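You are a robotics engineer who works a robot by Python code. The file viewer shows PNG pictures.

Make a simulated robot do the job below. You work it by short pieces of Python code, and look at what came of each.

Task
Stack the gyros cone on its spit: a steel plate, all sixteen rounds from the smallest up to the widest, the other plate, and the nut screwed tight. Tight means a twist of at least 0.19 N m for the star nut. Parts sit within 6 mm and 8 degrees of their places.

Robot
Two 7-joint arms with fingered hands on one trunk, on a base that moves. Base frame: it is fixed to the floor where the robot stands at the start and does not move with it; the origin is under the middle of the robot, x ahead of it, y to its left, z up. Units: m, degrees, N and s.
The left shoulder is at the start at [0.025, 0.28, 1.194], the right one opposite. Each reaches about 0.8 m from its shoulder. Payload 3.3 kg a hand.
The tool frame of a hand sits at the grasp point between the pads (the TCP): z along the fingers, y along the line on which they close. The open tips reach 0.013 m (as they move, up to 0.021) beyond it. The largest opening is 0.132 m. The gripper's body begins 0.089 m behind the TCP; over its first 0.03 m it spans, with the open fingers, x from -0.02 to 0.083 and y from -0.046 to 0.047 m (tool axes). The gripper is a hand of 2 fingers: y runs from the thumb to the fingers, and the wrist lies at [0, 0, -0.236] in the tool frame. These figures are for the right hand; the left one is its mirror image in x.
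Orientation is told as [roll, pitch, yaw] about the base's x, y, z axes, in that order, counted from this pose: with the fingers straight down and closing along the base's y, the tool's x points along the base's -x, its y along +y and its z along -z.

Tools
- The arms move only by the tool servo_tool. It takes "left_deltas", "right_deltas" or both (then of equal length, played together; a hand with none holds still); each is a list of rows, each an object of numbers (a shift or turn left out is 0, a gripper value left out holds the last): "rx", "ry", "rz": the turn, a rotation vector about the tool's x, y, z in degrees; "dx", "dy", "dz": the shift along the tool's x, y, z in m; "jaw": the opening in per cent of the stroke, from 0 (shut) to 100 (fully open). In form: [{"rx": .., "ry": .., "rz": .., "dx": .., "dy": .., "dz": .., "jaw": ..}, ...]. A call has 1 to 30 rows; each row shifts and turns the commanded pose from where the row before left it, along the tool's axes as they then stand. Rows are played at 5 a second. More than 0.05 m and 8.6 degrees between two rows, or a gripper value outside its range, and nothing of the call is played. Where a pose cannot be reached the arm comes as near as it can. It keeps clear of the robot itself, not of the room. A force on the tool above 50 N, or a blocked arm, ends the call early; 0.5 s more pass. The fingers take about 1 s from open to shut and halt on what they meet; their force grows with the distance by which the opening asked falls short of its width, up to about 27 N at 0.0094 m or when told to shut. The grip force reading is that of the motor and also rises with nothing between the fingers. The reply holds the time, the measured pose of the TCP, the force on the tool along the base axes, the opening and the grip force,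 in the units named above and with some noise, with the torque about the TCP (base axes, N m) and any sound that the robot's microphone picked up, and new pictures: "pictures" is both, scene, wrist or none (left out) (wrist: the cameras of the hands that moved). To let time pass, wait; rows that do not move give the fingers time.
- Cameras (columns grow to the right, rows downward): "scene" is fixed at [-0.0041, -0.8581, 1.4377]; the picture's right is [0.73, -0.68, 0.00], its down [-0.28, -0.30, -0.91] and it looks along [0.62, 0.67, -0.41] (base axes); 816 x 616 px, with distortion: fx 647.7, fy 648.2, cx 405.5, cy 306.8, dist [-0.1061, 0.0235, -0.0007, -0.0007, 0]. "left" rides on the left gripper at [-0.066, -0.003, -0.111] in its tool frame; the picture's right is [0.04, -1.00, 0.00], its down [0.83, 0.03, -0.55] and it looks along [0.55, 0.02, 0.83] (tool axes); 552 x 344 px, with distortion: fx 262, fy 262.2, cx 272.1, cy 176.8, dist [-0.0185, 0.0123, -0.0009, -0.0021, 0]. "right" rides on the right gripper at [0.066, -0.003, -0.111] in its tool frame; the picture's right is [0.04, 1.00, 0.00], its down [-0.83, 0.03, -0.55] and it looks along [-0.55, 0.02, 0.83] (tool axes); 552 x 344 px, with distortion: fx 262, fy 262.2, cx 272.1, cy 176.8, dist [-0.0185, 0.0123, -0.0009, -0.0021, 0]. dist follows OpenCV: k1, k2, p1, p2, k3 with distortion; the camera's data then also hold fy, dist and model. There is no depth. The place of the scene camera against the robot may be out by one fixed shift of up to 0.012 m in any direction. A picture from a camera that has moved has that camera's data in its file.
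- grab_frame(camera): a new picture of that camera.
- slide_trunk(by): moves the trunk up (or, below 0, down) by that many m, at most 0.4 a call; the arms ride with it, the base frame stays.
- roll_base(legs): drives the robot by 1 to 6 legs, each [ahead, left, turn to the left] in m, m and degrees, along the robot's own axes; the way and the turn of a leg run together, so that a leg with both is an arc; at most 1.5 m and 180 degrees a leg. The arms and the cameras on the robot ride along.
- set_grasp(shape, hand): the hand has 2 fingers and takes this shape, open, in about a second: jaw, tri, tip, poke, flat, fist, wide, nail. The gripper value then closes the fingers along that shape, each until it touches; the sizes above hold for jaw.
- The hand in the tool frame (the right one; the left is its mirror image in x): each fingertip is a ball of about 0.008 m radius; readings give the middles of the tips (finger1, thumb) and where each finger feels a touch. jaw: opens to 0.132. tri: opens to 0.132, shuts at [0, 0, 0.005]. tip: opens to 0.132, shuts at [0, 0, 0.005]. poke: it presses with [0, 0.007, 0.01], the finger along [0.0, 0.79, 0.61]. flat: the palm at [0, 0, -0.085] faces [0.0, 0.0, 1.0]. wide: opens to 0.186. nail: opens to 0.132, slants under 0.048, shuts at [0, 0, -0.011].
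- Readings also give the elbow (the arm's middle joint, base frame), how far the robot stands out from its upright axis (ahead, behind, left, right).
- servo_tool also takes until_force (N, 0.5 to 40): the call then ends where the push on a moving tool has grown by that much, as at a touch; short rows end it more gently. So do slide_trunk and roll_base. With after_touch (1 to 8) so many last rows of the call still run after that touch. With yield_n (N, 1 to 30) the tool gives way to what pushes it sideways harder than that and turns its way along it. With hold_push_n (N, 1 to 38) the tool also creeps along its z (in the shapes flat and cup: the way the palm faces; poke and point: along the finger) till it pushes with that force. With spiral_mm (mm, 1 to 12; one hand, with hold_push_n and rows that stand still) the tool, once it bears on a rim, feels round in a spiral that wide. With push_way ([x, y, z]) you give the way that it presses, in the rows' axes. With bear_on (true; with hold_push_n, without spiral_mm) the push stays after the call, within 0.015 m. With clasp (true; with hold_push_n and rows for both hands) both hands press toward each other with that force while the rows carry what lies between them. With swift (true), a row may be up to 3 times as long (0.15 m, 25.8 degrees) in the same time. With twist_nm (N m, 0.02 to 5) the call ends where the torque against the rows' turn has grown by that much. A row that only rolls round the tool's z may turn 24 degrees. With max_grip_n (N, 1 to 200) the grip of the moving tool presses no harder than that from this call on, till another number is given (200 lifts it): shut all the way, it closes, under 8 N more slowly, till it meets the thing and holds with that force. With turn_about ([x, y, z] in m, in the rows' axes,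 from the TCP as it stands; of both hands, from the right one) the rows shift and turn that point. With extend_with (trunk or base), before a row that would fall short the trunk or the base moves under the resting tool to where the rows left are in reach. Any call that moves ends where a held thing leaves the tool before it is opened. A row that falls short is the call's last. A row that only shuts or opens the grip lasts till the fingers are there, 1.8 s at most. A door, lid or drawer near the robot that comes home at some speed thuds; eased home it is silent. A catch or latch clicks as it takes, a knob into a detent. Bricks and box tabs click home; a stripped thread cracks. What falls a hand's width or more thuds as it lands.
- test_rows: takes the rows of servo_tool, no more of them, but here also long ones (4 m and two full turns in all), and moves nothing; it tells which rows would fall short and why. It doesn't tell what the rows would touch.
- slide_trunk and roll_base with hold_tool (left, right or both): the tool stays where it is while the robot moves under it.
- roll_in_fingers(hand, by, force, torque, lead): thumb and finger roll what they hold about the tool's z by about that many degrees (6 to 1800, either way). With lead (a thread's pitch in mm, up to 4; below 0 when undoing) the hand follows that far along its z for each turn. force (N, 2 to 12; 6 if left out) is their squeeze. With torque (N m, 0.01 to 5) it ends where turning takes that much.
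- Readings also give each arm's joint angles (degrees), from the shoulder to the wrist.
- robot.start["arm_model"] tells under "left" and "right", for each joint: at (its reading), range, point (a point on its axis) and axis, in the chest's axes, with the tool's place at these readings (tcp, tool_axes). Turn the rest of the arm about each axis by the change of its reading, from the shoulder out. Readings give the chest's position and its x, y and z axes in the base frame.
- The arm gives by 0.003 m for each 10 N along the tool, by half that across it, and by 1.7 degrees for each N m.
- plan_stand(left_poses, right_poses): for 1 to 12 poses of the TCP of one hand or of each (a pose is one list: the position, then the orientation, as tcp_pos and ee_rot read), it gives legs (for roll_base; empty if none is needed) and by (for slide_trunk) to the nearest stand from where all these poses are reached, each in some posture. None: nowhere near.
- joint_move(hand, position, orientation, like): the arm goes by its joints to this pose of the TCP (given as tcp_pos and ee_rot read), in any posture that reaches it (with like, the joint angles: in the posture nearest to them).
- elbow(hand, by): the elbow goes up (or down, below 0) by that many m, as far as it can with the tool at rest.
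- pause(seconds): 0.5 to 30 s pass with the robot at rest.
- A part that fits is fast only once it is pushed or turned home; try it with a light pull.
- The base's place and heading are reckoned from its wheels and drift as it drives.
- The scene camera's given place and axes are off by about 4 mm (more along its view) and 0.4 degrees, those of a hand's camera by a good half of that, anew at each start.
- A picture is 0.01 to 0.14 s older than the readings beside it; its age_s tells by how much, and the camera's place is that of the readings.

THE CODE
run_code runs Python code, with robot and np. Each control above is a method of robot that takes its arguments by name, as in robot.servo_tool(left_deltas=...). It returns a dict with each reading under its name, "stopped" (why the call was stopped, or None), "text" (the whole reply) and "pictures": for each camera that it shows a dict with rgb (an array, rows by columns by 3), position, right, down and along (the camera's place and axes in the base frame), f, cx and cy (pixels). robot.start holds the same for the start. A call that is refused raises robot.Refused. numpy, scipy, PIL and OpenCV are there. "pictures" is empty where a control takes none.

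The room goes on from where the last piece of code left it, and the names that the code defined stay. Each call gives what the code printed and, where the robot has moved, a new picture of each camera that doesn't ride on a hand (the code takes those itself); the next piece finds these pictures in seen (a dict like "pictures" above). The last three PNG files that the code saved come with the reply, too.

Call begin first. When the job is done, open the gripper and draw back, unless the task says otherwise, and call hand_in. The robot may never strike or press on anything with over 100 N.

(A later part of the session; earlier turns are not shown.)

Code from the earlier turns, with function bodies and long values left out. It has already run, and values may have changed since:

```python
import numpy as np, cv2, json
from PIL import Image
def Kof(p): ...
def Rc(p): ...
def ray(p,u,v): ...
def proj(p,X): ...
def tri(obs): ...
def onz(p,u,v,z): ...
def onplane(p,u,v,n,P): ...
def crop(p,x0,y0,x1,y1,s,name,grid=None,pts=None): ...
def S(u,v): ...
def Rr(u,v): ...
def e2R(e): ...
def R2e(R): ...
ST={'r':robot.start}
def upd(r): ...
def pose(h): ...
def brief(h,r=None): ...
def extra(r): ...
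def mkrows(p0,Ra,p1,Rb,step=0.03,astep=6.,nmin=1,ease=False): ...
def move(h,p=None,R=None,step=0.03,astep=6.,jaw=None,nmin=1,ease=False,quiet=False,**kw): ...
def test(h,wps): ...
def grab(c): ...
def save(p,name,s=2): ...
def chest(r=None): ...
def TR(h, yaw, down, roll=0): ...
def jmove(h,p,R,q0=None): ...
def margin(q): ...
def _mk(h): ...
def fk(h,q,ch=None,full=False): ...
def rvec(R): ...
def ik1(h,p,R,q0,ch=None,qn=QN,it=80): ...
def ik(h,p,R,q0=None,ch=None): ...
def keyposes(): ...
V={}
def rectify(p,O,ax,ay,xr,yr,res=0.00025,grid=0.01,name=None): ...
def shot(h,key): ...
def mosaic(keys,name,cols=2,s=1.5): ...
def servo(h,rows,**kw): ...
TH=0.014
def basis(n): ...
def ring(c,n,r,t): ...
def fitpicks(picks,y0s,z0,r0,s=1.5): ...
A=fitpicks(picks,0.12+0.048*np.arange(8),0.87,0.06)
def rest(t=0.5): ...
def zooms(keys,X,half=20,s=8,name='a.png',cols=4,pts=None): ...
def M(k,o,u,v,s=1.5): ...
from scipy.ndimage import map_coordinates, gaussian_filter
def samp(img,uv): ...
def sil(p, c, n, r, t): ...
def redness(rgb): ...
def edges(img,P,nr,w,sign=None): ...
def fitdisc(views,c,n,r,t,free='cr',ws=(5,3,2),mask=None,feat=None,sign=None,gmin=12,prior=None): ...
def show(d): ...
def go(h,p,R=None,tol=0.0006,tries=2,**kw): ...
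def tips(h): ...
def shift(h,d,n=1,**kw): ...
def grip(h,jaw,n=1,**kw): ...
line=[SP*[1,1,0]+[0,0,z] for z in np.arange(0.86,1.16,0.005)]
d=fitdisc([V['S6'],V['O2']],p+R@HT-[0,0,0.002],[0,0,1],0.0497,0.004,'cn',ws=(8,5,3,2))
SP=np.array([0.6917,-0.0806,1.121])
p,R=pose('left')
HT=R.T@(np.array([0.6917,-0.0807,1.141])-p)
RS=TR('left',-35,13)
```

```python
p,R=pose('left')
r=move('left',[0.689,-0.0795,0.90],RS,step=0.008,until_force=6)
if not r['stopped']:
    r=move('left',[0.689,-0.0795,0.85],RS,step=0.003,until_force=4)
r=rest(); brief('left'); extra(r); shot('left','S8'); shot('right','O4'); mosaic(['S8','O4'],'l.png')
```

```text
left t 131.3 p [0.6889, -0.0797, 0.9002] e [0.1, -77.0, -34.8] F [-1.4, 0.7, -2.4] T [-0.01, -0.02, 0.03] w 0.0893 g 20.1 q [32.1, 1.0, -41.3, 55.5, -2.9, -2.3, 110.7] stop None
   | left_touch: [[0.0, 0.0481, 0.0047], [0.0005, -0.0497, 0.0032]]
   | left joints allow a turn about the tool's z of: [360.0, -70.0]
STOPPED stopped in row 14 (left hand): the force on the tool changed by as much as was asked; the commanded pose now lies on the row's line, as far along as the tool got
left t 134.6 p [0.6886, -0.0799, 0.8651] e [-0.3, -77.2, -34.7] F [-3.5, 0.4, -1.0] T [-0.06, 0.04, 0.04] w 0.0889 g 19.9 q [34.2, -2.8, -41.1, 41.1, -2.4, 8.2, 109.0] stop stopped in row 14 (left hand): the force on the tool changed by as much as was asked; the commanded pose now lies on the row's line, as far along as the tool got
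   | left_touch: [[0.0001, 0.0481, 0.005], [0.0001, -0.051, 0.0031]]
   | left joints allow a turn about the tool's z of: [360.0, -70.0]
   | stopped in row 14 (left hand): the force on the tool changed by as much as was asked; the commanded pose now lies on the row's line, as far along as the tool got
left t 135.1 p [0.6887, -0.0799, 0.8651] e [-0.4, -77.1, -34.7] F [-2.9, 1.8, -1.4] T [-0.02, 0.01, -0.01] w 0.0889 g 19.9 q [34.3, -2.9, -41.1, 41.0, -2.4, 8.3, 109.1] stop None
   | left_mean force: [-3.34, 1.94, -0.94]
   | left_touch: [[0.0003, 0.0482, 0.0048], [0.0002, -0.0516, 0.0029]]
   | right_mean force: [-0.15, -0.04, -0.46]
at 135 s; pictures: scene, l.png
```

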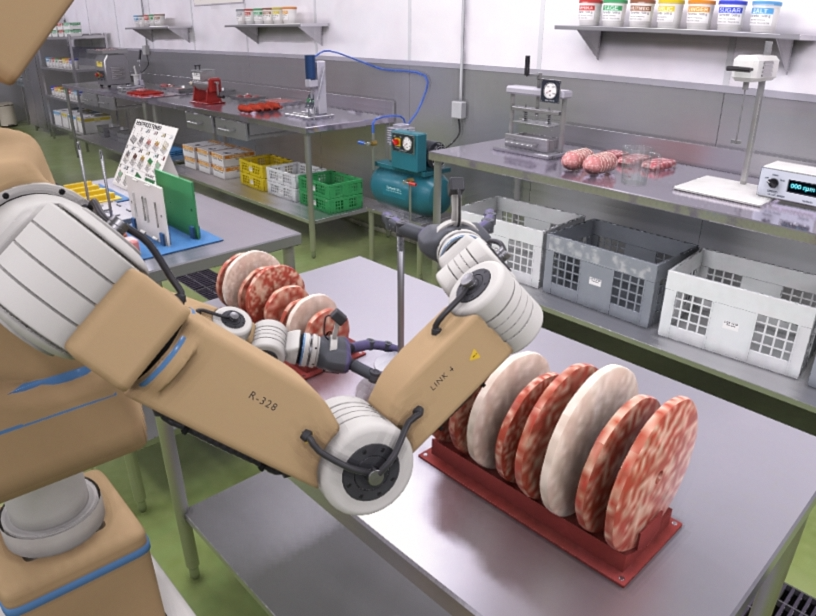

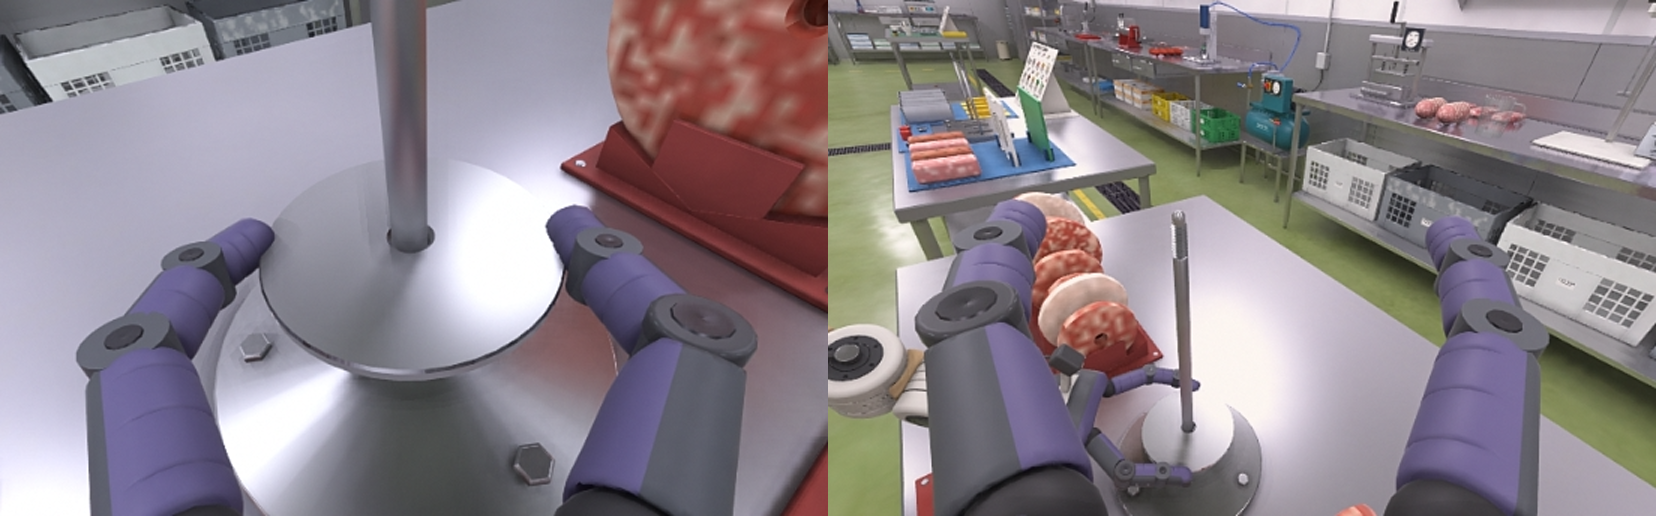

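```python
shift('left',[-0.0008,0.0005,0]); r=shift('left',[0,0,-0.006],6,until_force=3); r=rest(); brief('left'); extra(r)
grip('left',90,4)
p,R=pose('left')
move('left',p-R[:,2]*0.07+[0,0,0.02],R,step=0.015); rest(); shot('left','S9'); save(V['S9'],'l.png')
```

```text
STOPPED stopped in row 4 (left hand): the force on the tool changed by as much as was asked; the commanded pose now lies on the row's line, as far along as the tool got
left t 137.2 p [0.6884, -0.0795, 0.8651] e [-0.3, -77.1, -34.7] F [-0.3, -1.1, -0.5] T [-0.05, 0.04, -0.02] w 0.0889 g 20.0 q [34.0, -2.6, -41.0, 41.8, -2.5, 7.8, 109.0] stop None
   | left_mean force: [-1.27, -0.37, -0.99]
   | left_touch: [[0.0001, 0.0483, 0.005], [-0.0002, -0.0503, 0.0025]]
   | right_mean force: [0.03, -0.07, -0.41]
left t 138.9 p [0.689, -0.0802, 0.8653] e [-0.1, -77.1, -35.1] F [-0.7, 0.2, -0.4] T [0.01, 0.0, -0.02] w 0.1195 g 0.1 q [34.2, -2.8, -41.0, 41.1, -2.5, 8.1, 108.9] stop None
   | left_mean force: [-0.3, 0.15, -0.36]
   | right_mean force: [-0.17, -0.1, 0.16]
   | left joints allow a turn about the tool's z of: [360.0, -70.0]
left t 140.7 p [0.6328, -0.0405, 0.8998] e [-0.3, -77.2, -35.1] F [0.3, -0.3, 0.0] T [-0.01, 0.01, -0.01] w 0.1195 g 0.0 q [19.6, 11.0, -38.6, 77.8, -4.7, -8.2, 110.3] stop None
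   | left joints allow a turn about the tool's z of: [350.0, -90.0]
at 141 s; pictures: scene, l.png
```

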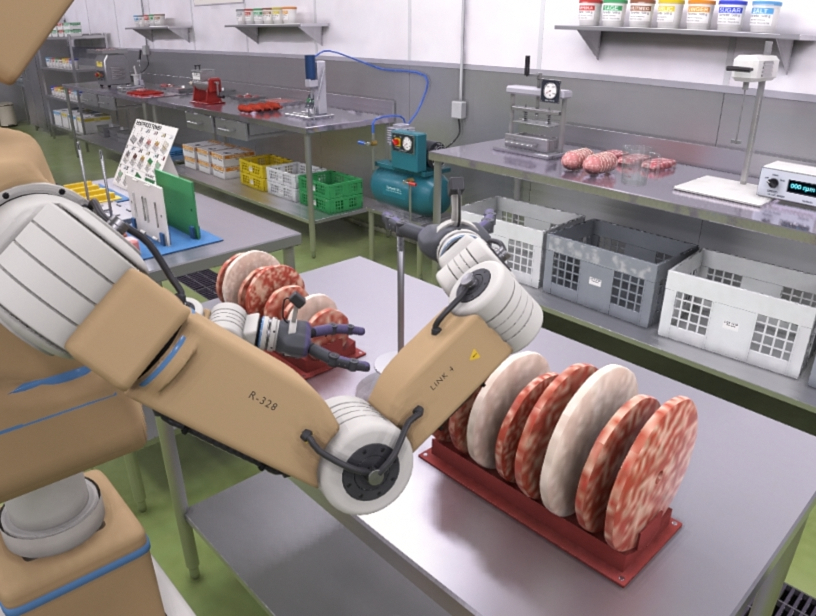

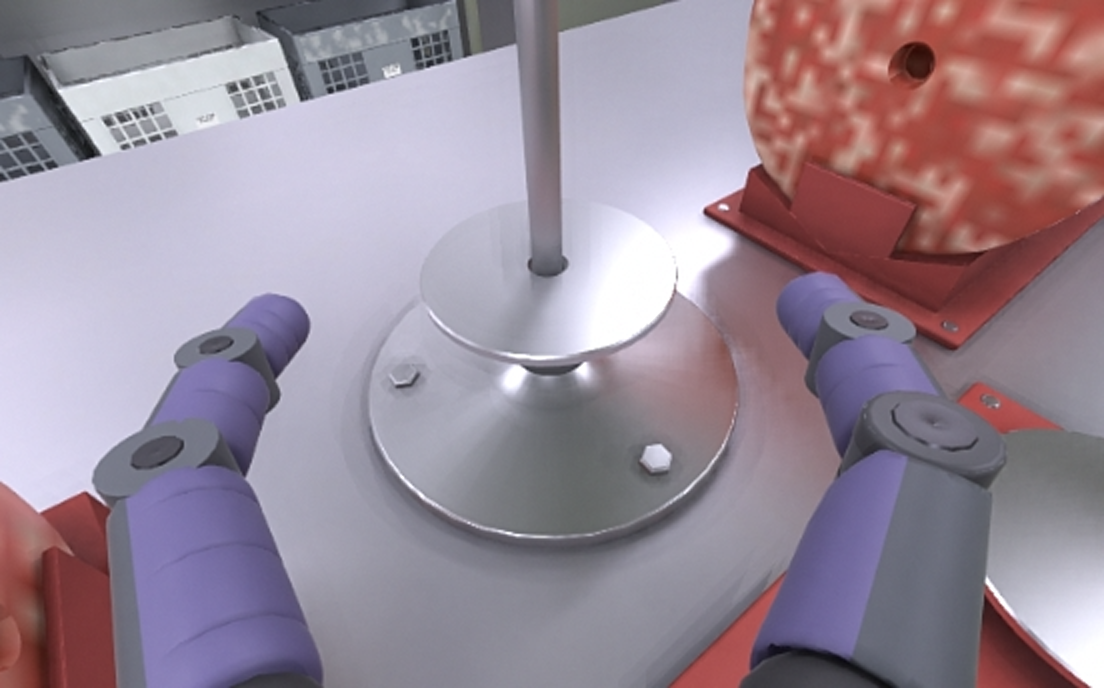

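```python
move('left',[0.58,0.02,1.0],TR('left',-25,15),jaw=100)
for k,(P,hd,d) in enumerate([([0.58,0.12,1.0],0,20),([0.63,0.22,1.02],0,25),([0.63,0.33,1.02],0,22),([0.55,0.33,0.93],0,8),([0.55,0.19,0.91],0,12)]):
    move('left',P,TR('left',hd,d)); rest(0.7); shot('left','L%d'%k)
mosaic(['L0','L1','L2','L3','L4'],'l.png',3,1)
```

```text
left t 143.4 p [0.5806, 0.0222, 0.9987] e [-0.7, -75.0, -24.5] F [0.4, 0.1, -0.4] T [0.01, 0.02, 0.0] w 0.1317 g 0.1 q [8.5, 18.9, -34.2, 115.8, 3.3, -38.4, 109.6] stop None
   | left joints allow a turn about the tool's z of: [310.0, -80.0]
left t 145.1 p [0.5788, 0.1172, 1.0009] e [0.2, -69.9, 0.0] F [0.7, 0.5, 0.2] T [-0.02, -0.02, -0.01] w 0.1317 g 0.1 q [4.1, 5.3, -34.2, 121.0, 46.2, -47.8, 72.0] stop None
   | left joints allow a turn about the tool's z of: [260.0, -90.0]
left t 147.2 p [0.6317, 0.2225, 1.0224] e [0.0, -65.2, 0.5] F [-0.4, -0.6, -0.7] T [0.0, -0.02, 0.03] w 0.1317 g 0.2 q [11.1, 16.9, -5.2, 116.9, -10.4, -60.2, 116.0] stop None
   | left joints allow a turn about the tool's z of: [360.0, -70.0]
left t 149.7 p [0.6291, 0.3302, 1.0175] e [0.5, -67.8, -0.4] F [-0.4, 0.3, 0.2] T [-0.04, 0.01, 0.03] w 0.1317 g 0.0 q [8.4, 24.9, 15.1, 109.4, -36.2, -43.3, 130.7] stop None
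   | left joints allow a turn about the tool's z of: [340.0, -80.0]
left t 151.7 p [0.5499, 0.3287, 0.9307] e [0.1, -81.9, -0.5] F [-0.1, -1.0, -0.7] T [0.0, 0.0, 0.01] w 0.1317 g 0.0 q [-15.2, 13.0, 18.7, 103.8, -17.3, -5.4, 107.0] stop None
   | left joints allow a turn about the tool's z of: [310.0, -80.0]
left t 153.9 p [0.5497, 0.1912, 0.9126] e [-1.2, -78.4, 0.9] F [0.4, -0.5, -0.5] T [-0.02, -0.01, -0.02] w 0.1317 g 0.1 q [-16.1, -5.0, 3.1, 108.8, -4.0, -13.6, 86.4] stop None
   | left joints allow a turn about the tool's z of: [290.0, -40.0]
at 155 s; pictures: scene, l.png
```

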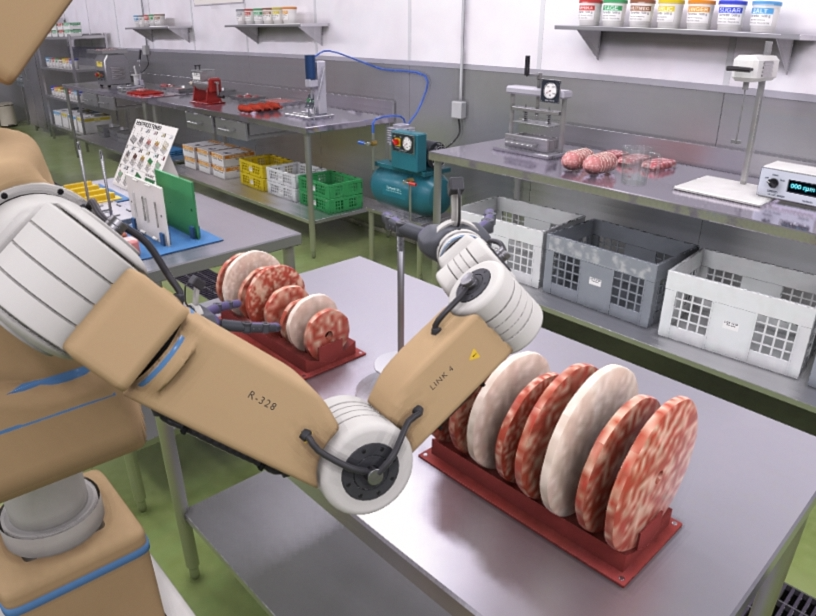

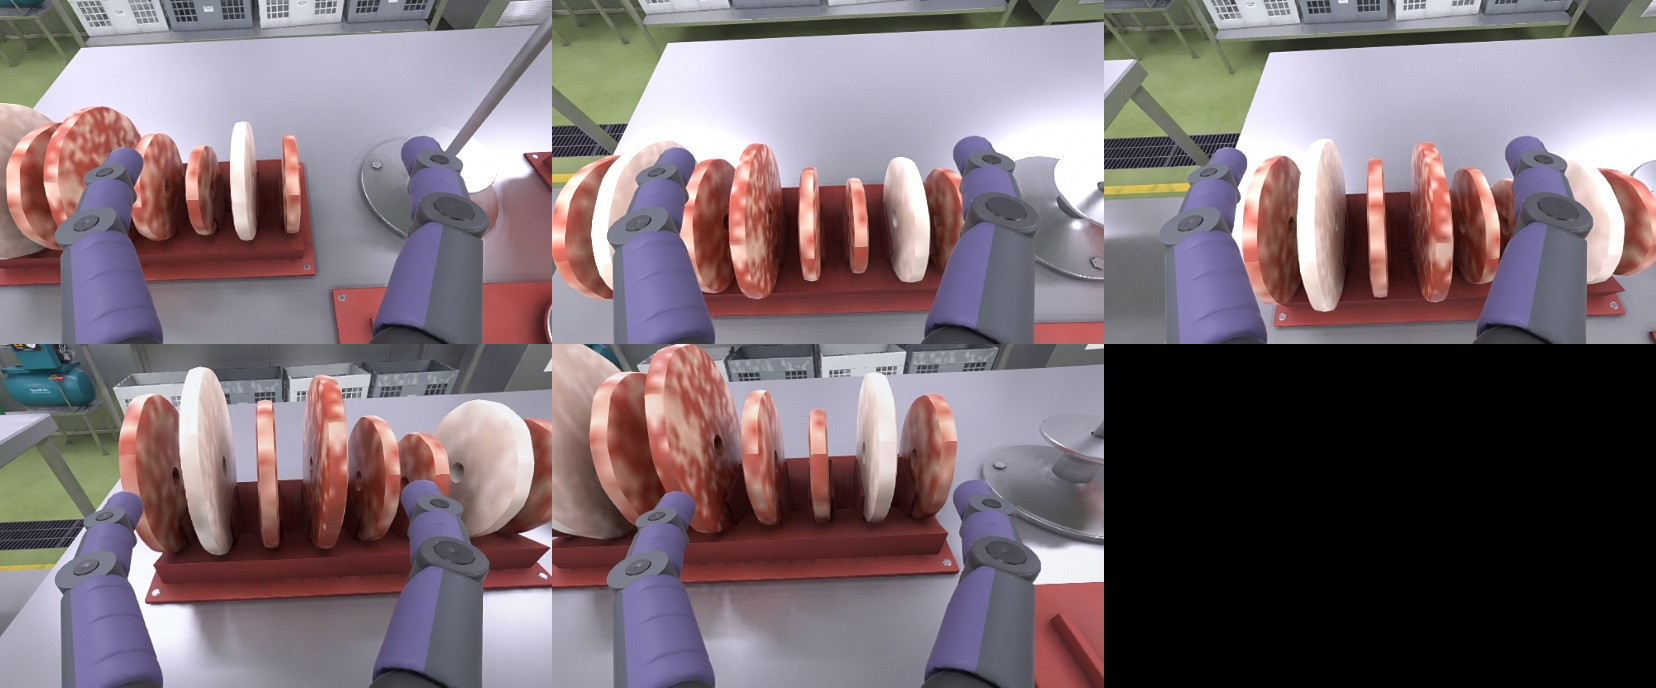

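```python
FM={'left':[np.array([(58,344),(52,235),(82,170),(115,144),(146,152),(140,200),(150,270),(168,344)]),np.array([(368,344),(378,290),(405,222),(398,140),(425,132),(468,160),(494,215),(486,344)])],
    'right':[np.array([(66,344),(60,205),(82,150),(125,128),(150,140),(142,215),(180,320),(184,344)]),np.array([(370,344),(380,290),(408,225),(394,150),(420,140),(460,165),(486,215),(480,344)])]}
def inpoly(poly,P,m=0): 
    poly=poly.astype(np.float32).reshape(-1,1,2); return np.array([cv2.pointPolygonTest(poly,(float(u),float(v)),True)>-m for u,v in P])
def hull(p,d): return cv2.convexHull(proj(p,ring(d['c'],d['n'],d['r'],d['t'])).astype(np.float32))
def rackmask(h,D,i,zmin=0.84):
    def m(p,P,X):
        ok=X[:,2]>zmin
        if p['rgb'].shape[1]==552:
            for poly in FM[h]: ok&=~inpoly(poly,P,2)
        yc=p['position'][1]; yi=D[i]['c'][1]
        for j,d in D.items():
            if j!=i and min(yc,yi)-0.01<d['c'][1]<max(yc,yi)+0.01: ok&=~inpoly(hull(p,d),P,3)
        return ok
    return m
A[0]=np.array([0.66,0.099,0.866,0.053])
DA={i:dict(c=a[:3].copy(),n=np.array([0,1.,0]),r=a[3],t=TH) for i,a in enumerate(A)}
vs=[V['L%d'%k] for k in range(5)]
for it in range(2):
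    for i in DA:
        d=DA[i]; DA[i]=fitdisc(vs,d['c'],d['n'],d['r'],d['t'],'crnt' if it else 'cr',ws=(4,3,2) if it==0 else (2,2),mask=rackmask('left',DA,i),gmin=15)
for i in DA: print(i,end=' '); show(DA[i])
def overlay(keys,D,name,s=1.5,cols=2):
    ims=[]
    for k in keys:
        p=V[k] if isinstance(k,str) else k; im=cv2.resize(p['rgb'],None,fx=s,fy=s,interpolation=cv2.INTER_CUBIC).copy()
        for d in D: cv2.polylines(im,[((hull(p,d)+.5)*s*16-8).astype(np.int32)],True,(0,255,0),1,cv2.LINE_AA,4)
        ims.append(im)
    cols=min(cols,len(ims))
    while len(ims)%cols: ims.append(ims[0]*0)
    Image.fromarray(np.vstack([np.hstack(ims[i:i+cols]) for i in range(0,len(ims),cols)])).save(name)
overlay(['L0','L1','L3','L4'],DA.values(),'l.png')
```

```text
0 c [0.6589 0.1027 0.8689] n [-0.031   0.9994  0.0174] r 0.0520 t 0.0096 med 0.30 N 209
1 c [0.6592 0.1484 0.8762] n [-0.0049  1.     -0.0074] r 0.0596 t 0.0135 med 0.46 N 350
2 c [0.658  0.1946 0.8641] n [-0.0073  0.9999  0.0075] r 0.0468 t 0.0132 med 0.53 N 287
3 c [0.6592 0.2405 0.8716] n [-0.0077  1.     -0.0022] r 0.0560 t 0.0120 med 0.39 N 317
4 c [0.6578 0.2866 0.891 ] n [-0.0056  1.     -0.0032] r 0.0701 t 0.0129 med 0.54 N 354
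5 c [0.6575 0.3329 0.8805] n [-0.0085  0.9999  0.0068] r 0.0643 t 0.0130 med 0.44 N 272
6 c [0.659  0.3799 0.8907] n [-0.0076  1.     -0.0052] r 0.0764 t 0.0133 med 0.37 N 198
7 c [0.6585 0.4258 0.8823] n [ 0.0087  0.9997 -0.0249] r 0.0690 t 0.0111 med 0.43 N 106
at 155 s; pictures: l.png
```

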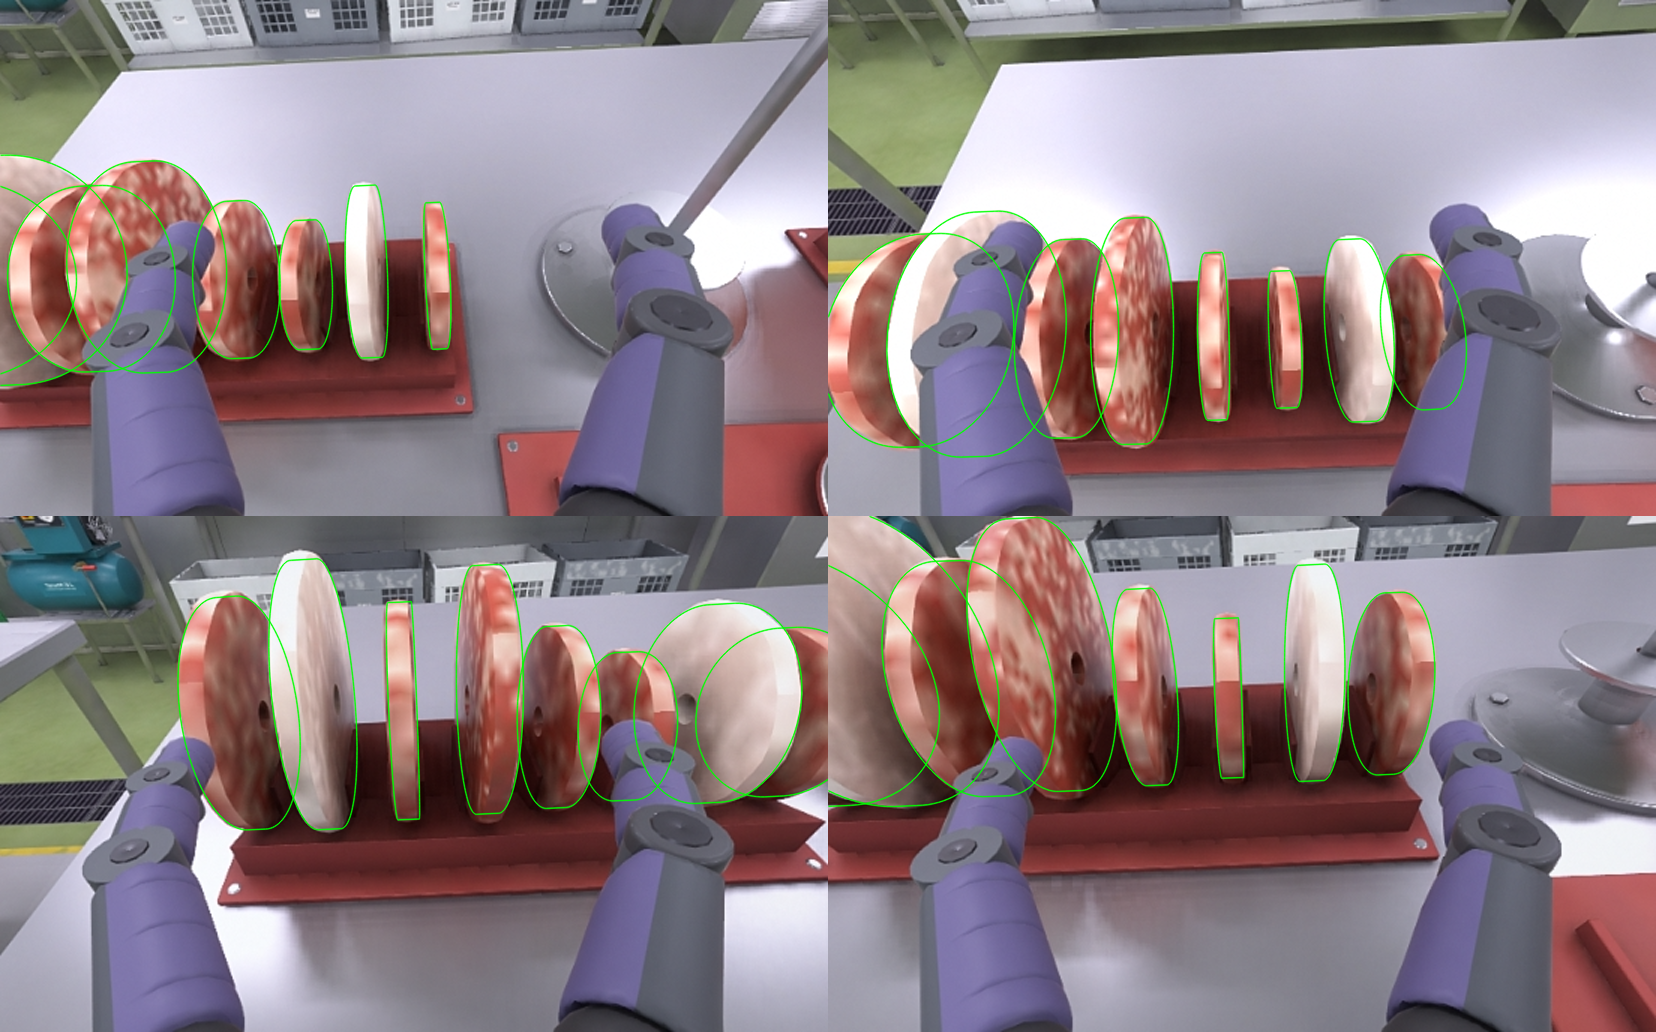

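```python
p=V['P3']; O,R=p['tcp']
for n,uv in [('f dist c',(387,322)),('f dist out',(352,328)),('f mid c',(271,415)),('f mid out',(217,430)),('t dist c',(673,320)),('t dist out',(716,325)),('t mid c',(826,400)),('t mid out',(888,415))]:
    print(n,[(R.T@(onplane(*M('P3',(0,0),*uv,2),R[:,0],O+R[:,0]*xx)-O)*1000).round(1) for xx in (-0.008,-0.011)])
RA={2:0.048,0:0.052,3:0.056,1:0.060,5:0.0642,7:0.0683,4:0.0724,6:0.0765}
CA={i:np.array([0.6586,0.1021+0.0462*i,0.864+(RA[i]-0.048)*1.02]) for i in RA}
print(CA)
```

```text
f dist c [array([-8. , 36.6, -9. ]), array([-11. ,  34.6, -14.3])]
f dist out [array([ -8. ,  44. , -11.1]), array([-11. ,  41.6, -16.4])]
f mid c [array([ -8. ,  49.4, -41. ]), array([-11. ,  46.7, -44.7])]
f mid out [array([ -8. ,  57.2, -44.6]), array([-11. ,  54.2, -48.1])]
t dist c [array([ -8. , -27.5, -12.9]), array([-11. , -26.2, -18. ])]
t dist out [array([ -8. , -36.2, -15.7]), array([-11. , -34.4, -20.7])]
t mid c [array([ -8. , -47.9, -42.2]), array([-11. , -45.6, -45.8])]
t mid out [array([ -8. , -56.2, -46.6]), array([-11. , -53.4, -50. ])]
{2: array([0.6586, 0.1945, 0.864 ]), 0: array([0.6586, 0.1021, 0.8681]), 3: array([0.6586, 0.2407, 0.8722]), 1: array([0.6586, 0.1483, 0.8762]), 5: array([0.6586, 0.3331, 0.8805]), 7: array([0.6586, 0.4255, 0.8847]), 4: array([0.6586, 0.2869, 0.8889]), 6: array([0.6586, 0.3793, 0.8931])}
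at 155 s; pictures: none, as the robot has not moved
```

```python
RG=TR('left',0,8)
def tcp_for_tip(tip,R): return np.array(tip)-R[:,2]*0.0045
i=2; tipg=CA[i]+[-(RA[i]-0.011),-0.0015,0.002]
move('left',tcp_for_tip(tipg,RG)-RG[:,2]*0.04+[0,0,0.02],RG,jaw=16,nmin=5,quiet=True)
go('left',tcp_for_tip(tipg,RG)-RG[:,2]*0.025,RG,step=0.01,tol=0.001,tries=1)
shot('left','G'); print(ST['r']['left_fingertips'],ST['r']['left_elbow'])
overlay(['G'],[dict(c=CA[j],n=[0,1,0],r=RA[j],t=0.013) for j in (1,2,3)],'l.png',2.5)
```

```text
left t 159.0 p [0.5938, 0.1934, 0.8686] e [0.5, -81.9, -0.4] F [-0.1, 0.6, -0.2] T [0.02, 0.02, 0.01] w 0.0213 g 0.0 q [-6.2, -4.1, 3.9, 88.0, -3.8, 1.0, 85.7] stop None
[[0.0003, 0.0181, 0.0051], [-0.0001, -0.0184, 0.0039]] [0.0947, 0.1831, 0.9731]
at 159 s; pictures: scene, l.png
```

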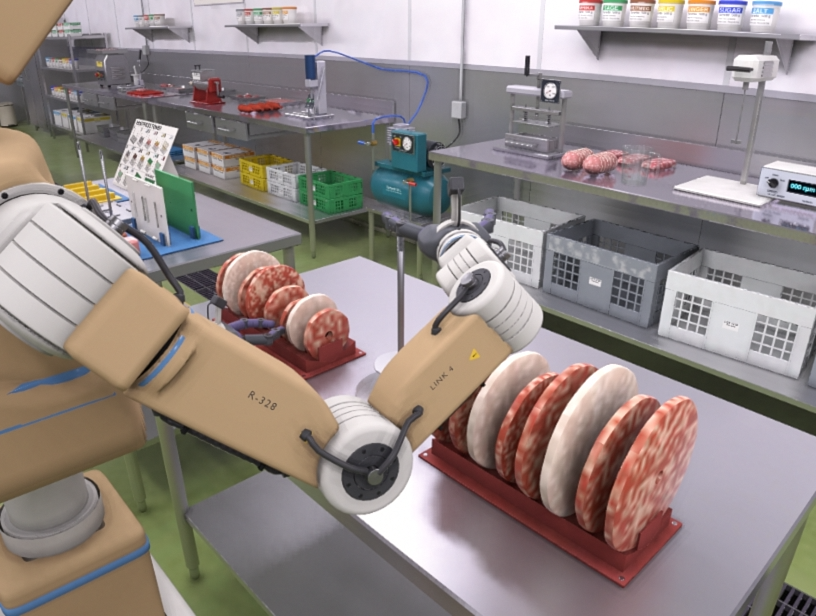

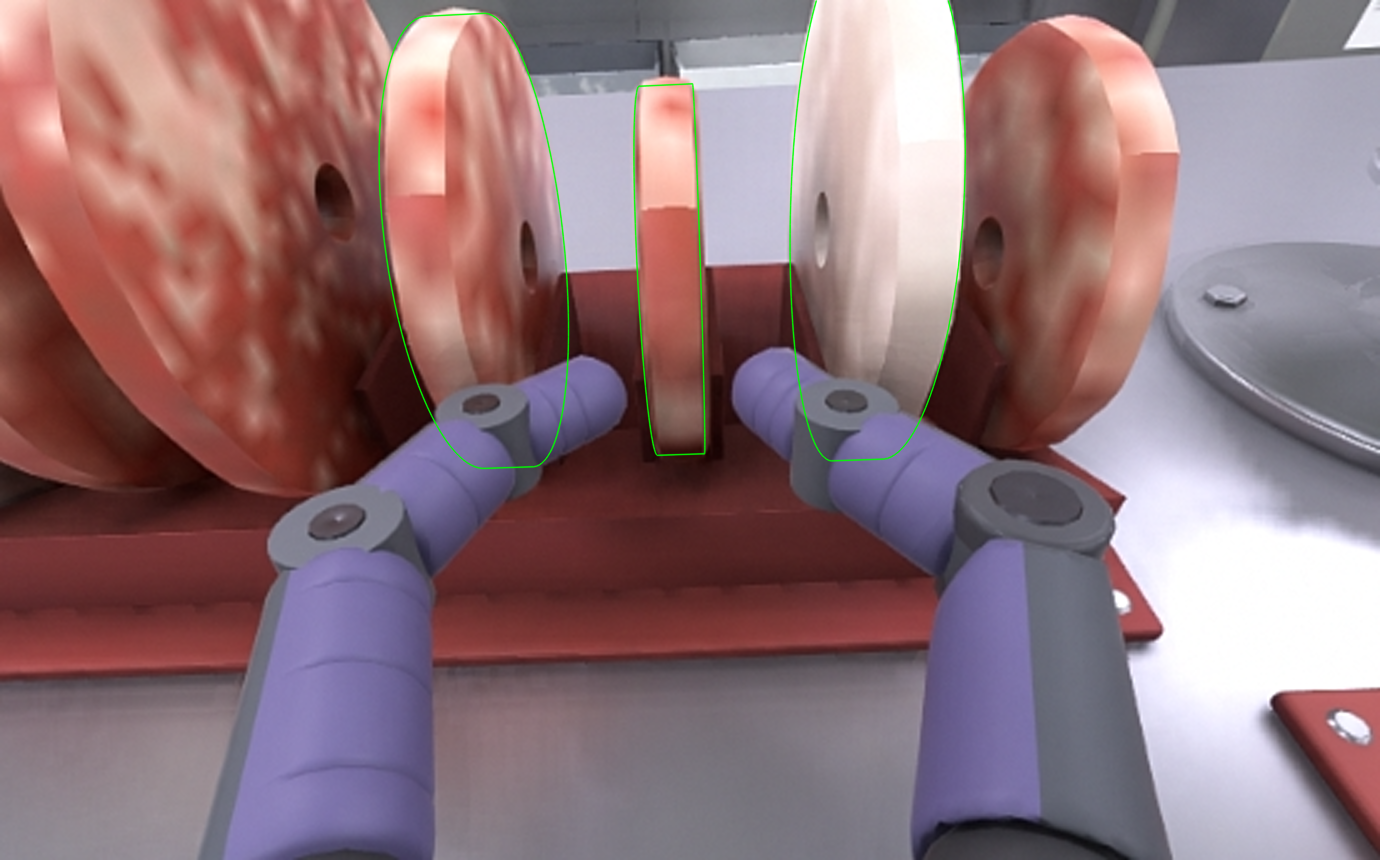

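```python
r=move('left',tcp_for_tip(tipg,RG),RG,step=0.003,until_force=3)
grip('left',0,4,max_grip_n=27)
shot('left','G1'); shot('right','G2')
mosaic(['G1','G2'],'l.png')
```

```text
STOPPED stopped in row 8 (left hand): the force on the tool changed by as much as was asked; the commanded pose now lies on the row's line, as far along as the tool got
left t 161.2 p [0.611, 0.192, 0.8682] e [-1.6, -82.3, 1.7] F [-0.6, 0.1, -0.7] T [0.0, -0.02, 0.0] w 0.0209 g 0.0 q [-2.6, -4.1, 4.1, 83.9, -3.8, 1.7, 85.7] stop stopped in row 8 (left hand): the force on the tool changed by as much as was asked; the commanded pose now lies on the row's line, as far along as the tool got
   | left_touch: [[0.0002, 0.0435, -0.0093], [-0.0007, -0.04, -0.0138]]
   | left joints allow a turn about the tool's z of: [340.0, -40.0]
   | stopped in row 8 (left hand): the force on the tool changed by as much as was asked; the commanded pose now lies on the row's line, as far along as the tool got
left t 162.8 p [0.614, 0.1919, 0.8685] e [-1.6, -82.1, 1.8] F [0.3, 0.0, -0.7] T [0.01, -0.01, 0.02] w 0.011 g 26.4 q [-2.4, -4.1, 4.1, 83.6, -3.8, 1.8, 85.8] stop None
   | left_mean force: [0.04, -0.17, 0.01]
   | left_touch: [[0.0, 0.0069, 0.0043], [0.0004, -0.0055, 0.0029]]
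   | right_mean force: [0.05, 0.24, 0.18]
   | left joints allow a turn about the tool's z of: [340.0, -40.0]
at 163 s; pictures: scene, l.png
```

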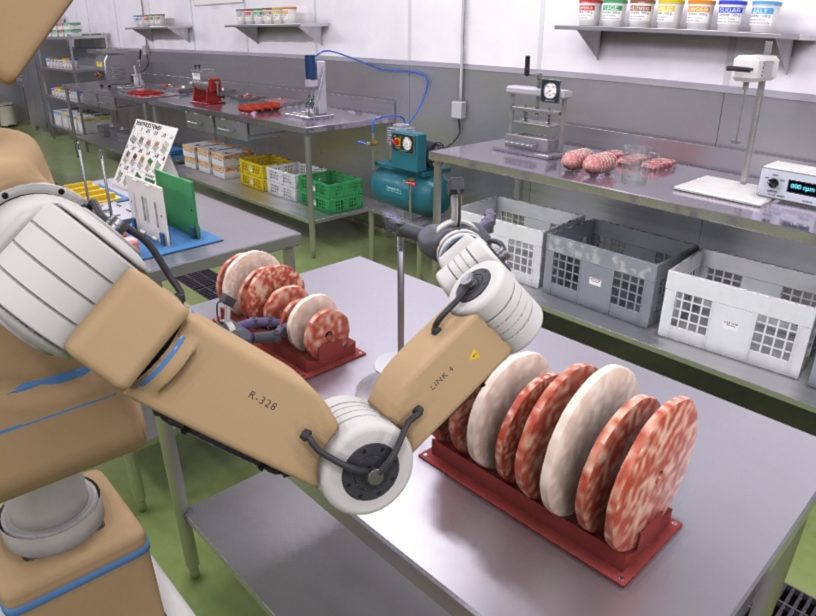

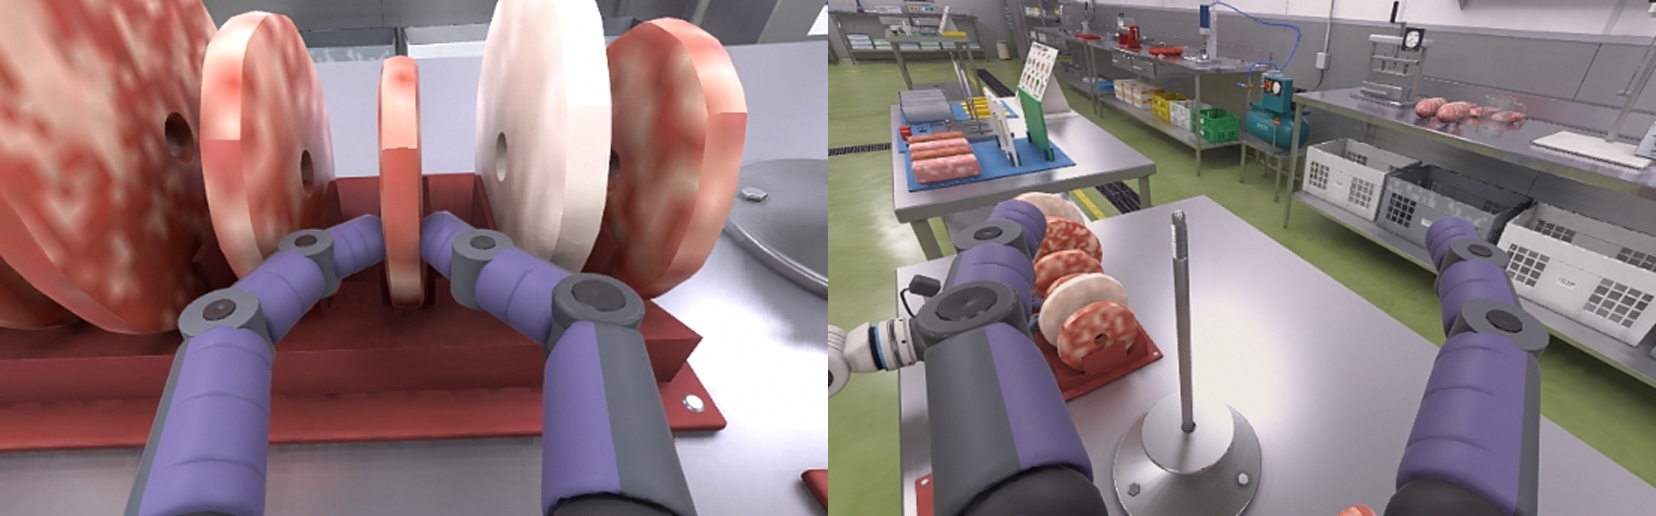

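```python
grip('left',11.5,3)
r=shift('left',[0.006,0,0],6,until_force=4); brief('left'); extra(r)
grip('left',0,4,max_grip_n=27)
```

```text
left t 164.2 p [0.6139, 0.1917, 0.8685] e [-1.6, -82.1, 1.8] F [0.7, -0.2, -0.4] T [0.0, 0.01, 0.02] w 0.0164 g 0.1 q [-2.4, -4.1, 4.1, 83.6, -3.8, 1.8, 85.8] stop None
   | left_mean force: [0.61, 0.09, 0.2]
   | left_touch: [[0.0003, 0.0075, 0.0043], [0.0008, -0.0056, 0.0029]]
   | right_mean force: [-0.09, 0.17, 0.07]
   | left joints allow a turn about the tool's z of: [340.0, -40.0]
left t 165.9 p [0.6164, 0.1921, 0.8691] e [-1.6, -82.3, 1.8] F [-2.7, -1.4, 1.4] T [0.03, 0.0, 0.0] w 0.0149 g 0.2 q [-1.5, -4.1, 4.1, 82.6, -3.7, 1.9, 85.6] stop None
   | left_touch: [[0.0001, 0.0073, 0.0055], [-0.0004, -0.006, 0.0034]]
   | left joints allow a turn about the tool's z of: [340.0, -40.0]
left t 167.1 p [0.6169, 0.1922, 0.8686] e [-1.4, -82.2, 1.6] F [-0.2, 0.2, 0.9] T [0.0, -0.02, 0.05] w 0.0134 g 27.1 q [-1.4, -4.1, 4.1, 82.6, -3.7, 1.9, 85.7] stop None
   | left_mean force: [-1.36, 0.39, 0.92]
   | left_touch: [[-0.0004, 0.007, 0.0035], [0.0003, -0.0074, 0.0027]]
   | right_mean force: [0.02, -0.04, 0.06]
   | left joints allow a turn about the tool's z of: [340.0, -40.0]
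at 167 s; pictures: scene
```

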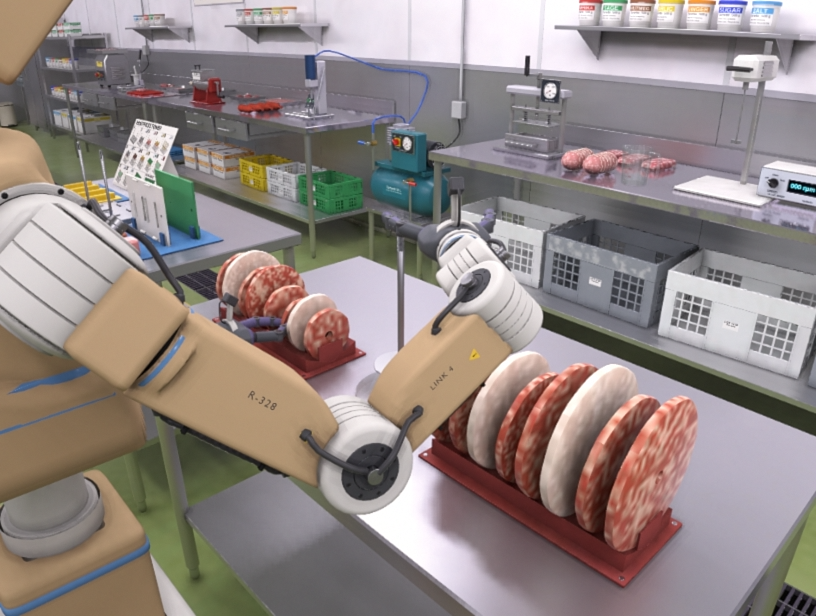

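```python
shot('left','G1')
r=shift('left',[-0.008,0,0.02],5,until_force=8); r=rest(1); brief('left'); extra(r); shot('left','G2')
r=rest(2); shot('left','G3')
mosaic(['G1','G2','G3'],'l.png',3,1)
```

```text
left t 169.6 p [0.6111, 0.1923, 0.8873] e [-1.6, -82.2, 1.7] F [0.0, -0.7, -0.5] T [0.03, 0.07, 0.01] w 0.0134 g 26.6 q [-3.9, -4.4, 4.1, 89.5, -3.9, -2.6, 85.8] stop None
   | left_mean force: [-0.07, -0.16, -1.0]
   | left_touch: [[-0.0001, 0.007, 0.0045], [-0.0007, -0.0079, 0.0025]]
   | right_mean force: [0.01, 0.39, 0.28]
at 172 s; pictures: scene, l.png
```

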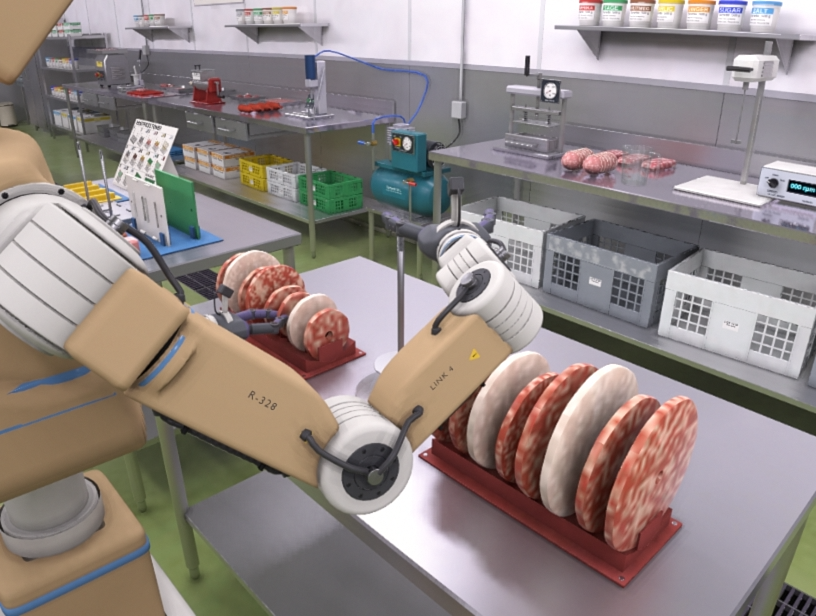

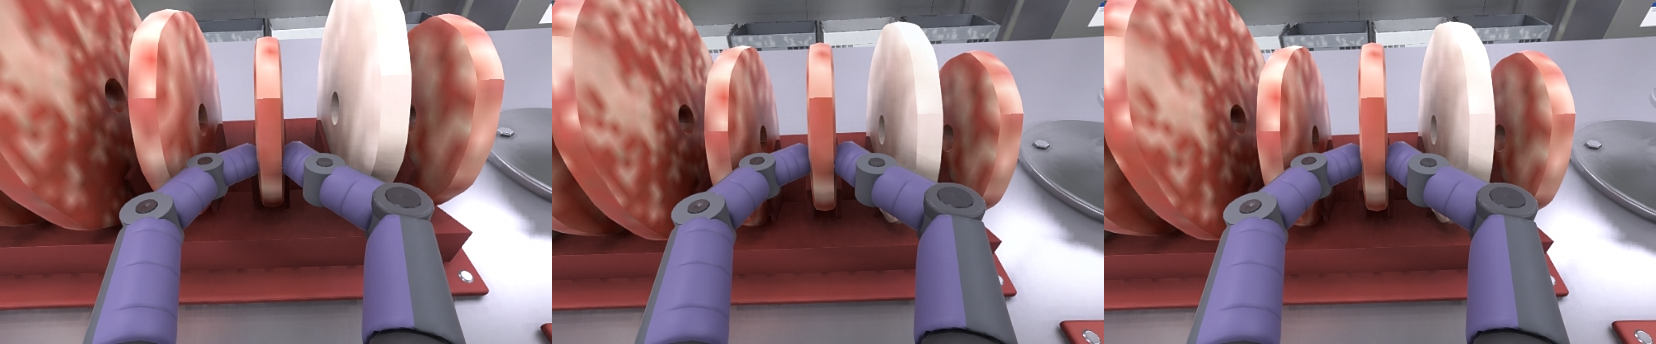

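```python
move('left',[0.585,0.192,0.95],RG,step=0.012,quiet=True)
move('left',[0.585,0.16,1.04],TR('left',-5,5),step=0.02,quiet=True)
RS=TR('left',-20,0,90)
move('left',[0.60,0.02,1.145],RS,step=0.02,astep=6,ease=True)
go('left',SP+[0,0,0.025]-RS[:,2]*0.042,RS,step=0.015,tol=0.0015,tries=1,ease=True)
r=rest(1); extra(r); shot('left','H1'); shot('right','H2'); mosaic(['H1','H2'],'l.png')
```

```text
left t 179.6 p [0.6008, 0.0198, 1.146] e [89.9, 0.3, -110.2] F [0.4, 0.4, -0.5] T [0.03, 0.03, -0.03] w 0.0138 g 27.0 q [9.6, -1.5, -20.7, 124.2, 0.4, -43.0, 1.2] stop None
   | left_touch: [[0.001, 0.0068, 0.0037], [0.0, -0.0054, 0.0033]]
   | left joints allow a turn about the tool's z of: [190.0, -50.0]
left t 183.3 p [0.6516, -0.0651, 1.1462] e [90.1, -0.1, -110.2] F [0.3, 0.1, -0.6] T [0.02, 0.04, 0.0] w 0.0138 g 27.0 q [23.4, -7.1, -35.9, 103.9, 19.3, -36.8, -3.8] stop None
   | left_mean force: [0.08, -0.03, -1.14]
   | left_touch: [[0.0001, 0.0063, 0.0043], [0.0004, -0.0059, 0.0029]]
   | right_mean force: [-0.25, 0.41, 0.32]
at 184 s; pictures: scene, l.png
```

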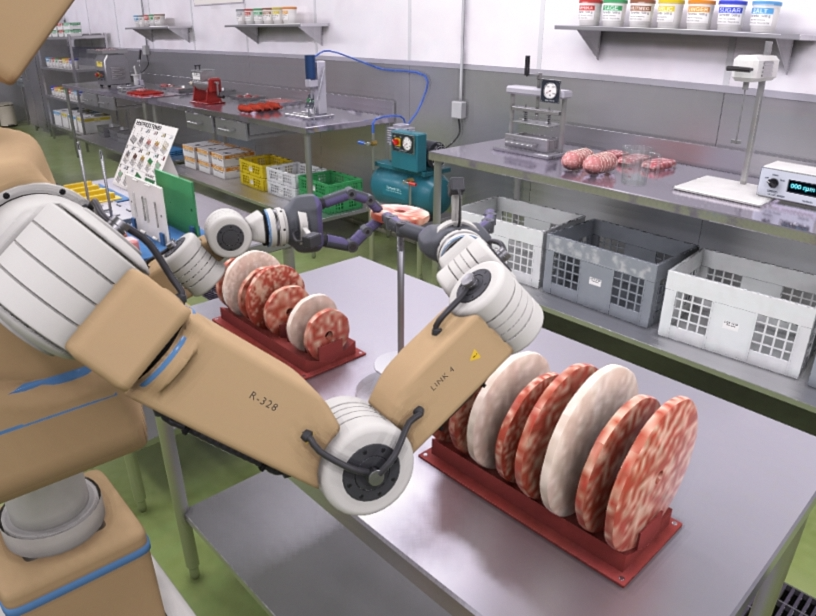

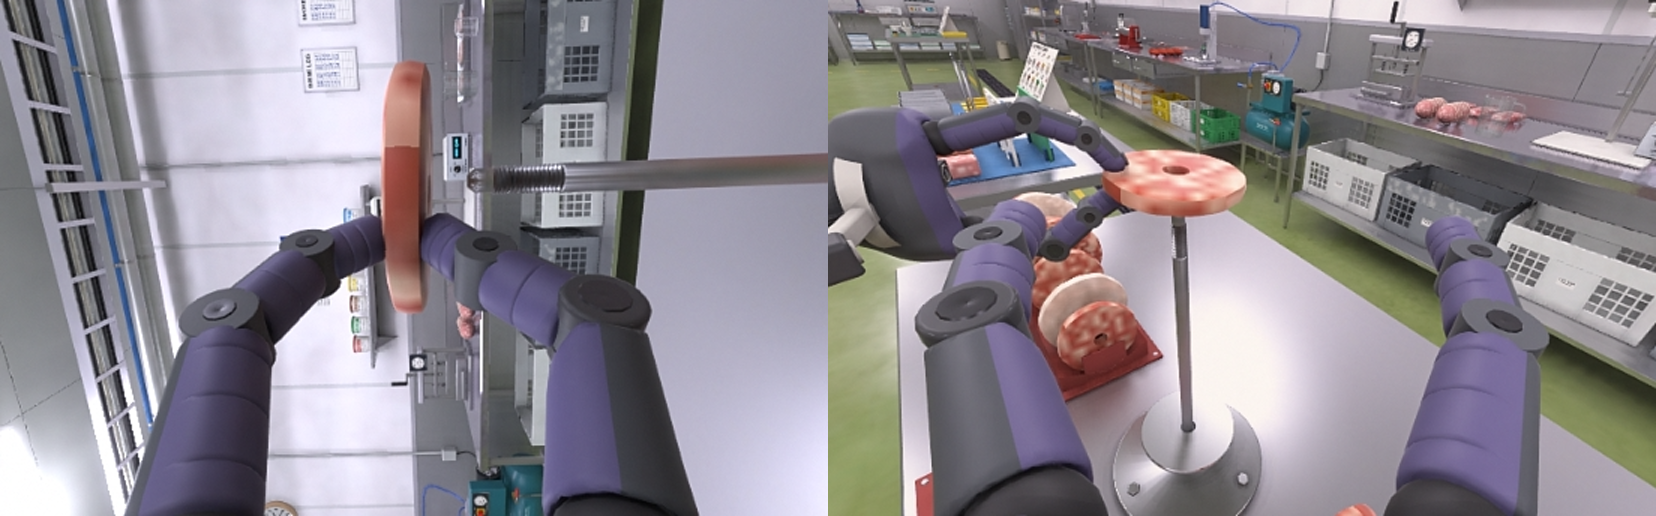

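```python
def latdir(p,X):
    v=(np.array(X)-p['position'])*[1,1,0]; v/=np.linalg.norm(v); return np.array([-v[1],v[0],0])
def spitlat(p,z0,z1,rad=0.006,rng=0.005):
    l=latdir(p,SP); s=np.arange(-0.014,0.01401,0.0001); zs=np.arange(z0,z1,0.001)
    P=SP*[1,1,0]+s[None,:,None]*l+zs[:,None,None]*np.array([0,0,1.])
    uv=proj(p,P.reshape(-1,3)).reshape(len(zs),len(s),2); I=samp(p['rgb'].astype(float),uv)
    g=np.linalg.norm(np.gradient(I,axis=1),axis=2); g=gaussian_filter(np.median(g,0),3)
    os=np.arange(-rng,rng,0.0001); sc=[np.sqrt(np.interp(o-rad,s,g))+np.sqrt(np.interp(o+rad,s,g)) for o in os]
    return float(os[np.argmax(sc)])
def tipmask(h):
    def m(p,P,X):
        O,R=pose(h); ok=np.ones(len(P),bool)
        for f in ST['r'][h+'_fingertips']:
            s=np.sign(f[1]); pts=np.array([f,[0,f[1]+s*0.007,-0.004],[0,f[1]+s*0.014,-0.016],[0,f[1]+s*0.02,-0.026],[0,f[1]+s*0.028,-0.045]])@R.T+O
            for q,uv in zip(pts,proj(p,pts)):
                rad=0.0115*p['f']/np.dot(q-p['position'],p['along']); ok&=np.linalg.norm(P-uv,axis=1)>rad
        return ok
    return m
def heldfit(h,views,r,c0,n0=[0,0,1],ws=(8,5,3,2),free='cnr'):
    O,R=pose(h)
    pr=lambda c,n,rr,t: np.array([(rr-r)*2000])
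    d=fitdisc(views,c0,n0,r,0.013,free,ws=ws,mask=tipmask(h),feat=redness,sign=-1,gmin=2,prior=pr); show(d); return d
p,R=pose('left')
d=heldfit('left',[V['H1'],V['H2']],0.048,p+R[:,2]*0.042-[0,0,0.002])
for k in ['H1','H2']:
    print(k,'spit lat',spitlat(V[k],1.0,1.07),'round lat',np.dot(d['c']-SP,latdir(V[k],SP)),latdir(V[k],SP))
def ringpts(d,rh=0.008): return np.vstack([ring(d['c'],d['n'],d['r'],d['t'])[::2],ring(d['c'],d['n'],rh,d['t'])[:120:8]])
zooms(['H1'],d['c'],100,4,'a.png',pts=ringpts(d)); zooms(['H2'],d['c'],60,7,'b.png',pts=ringpts(d))
```

```text
c [ 0.6942 -0.0782  1.1435] n [ 0.0676 -0.0371  0.997 ] r 0.0468 t 0.0130 med 0.42 N 184
H1 spit lat -0.0036999999999999967 round lat 0.0023066270436275273 [-0.0477  0.9989  0.    ]
H2 spit lat 0.0005000000000000143 round lat -0.0010813747844630652 [-0.8886  0.4586  0.    ]
at 184 s; pictures: a.png, b.png
```

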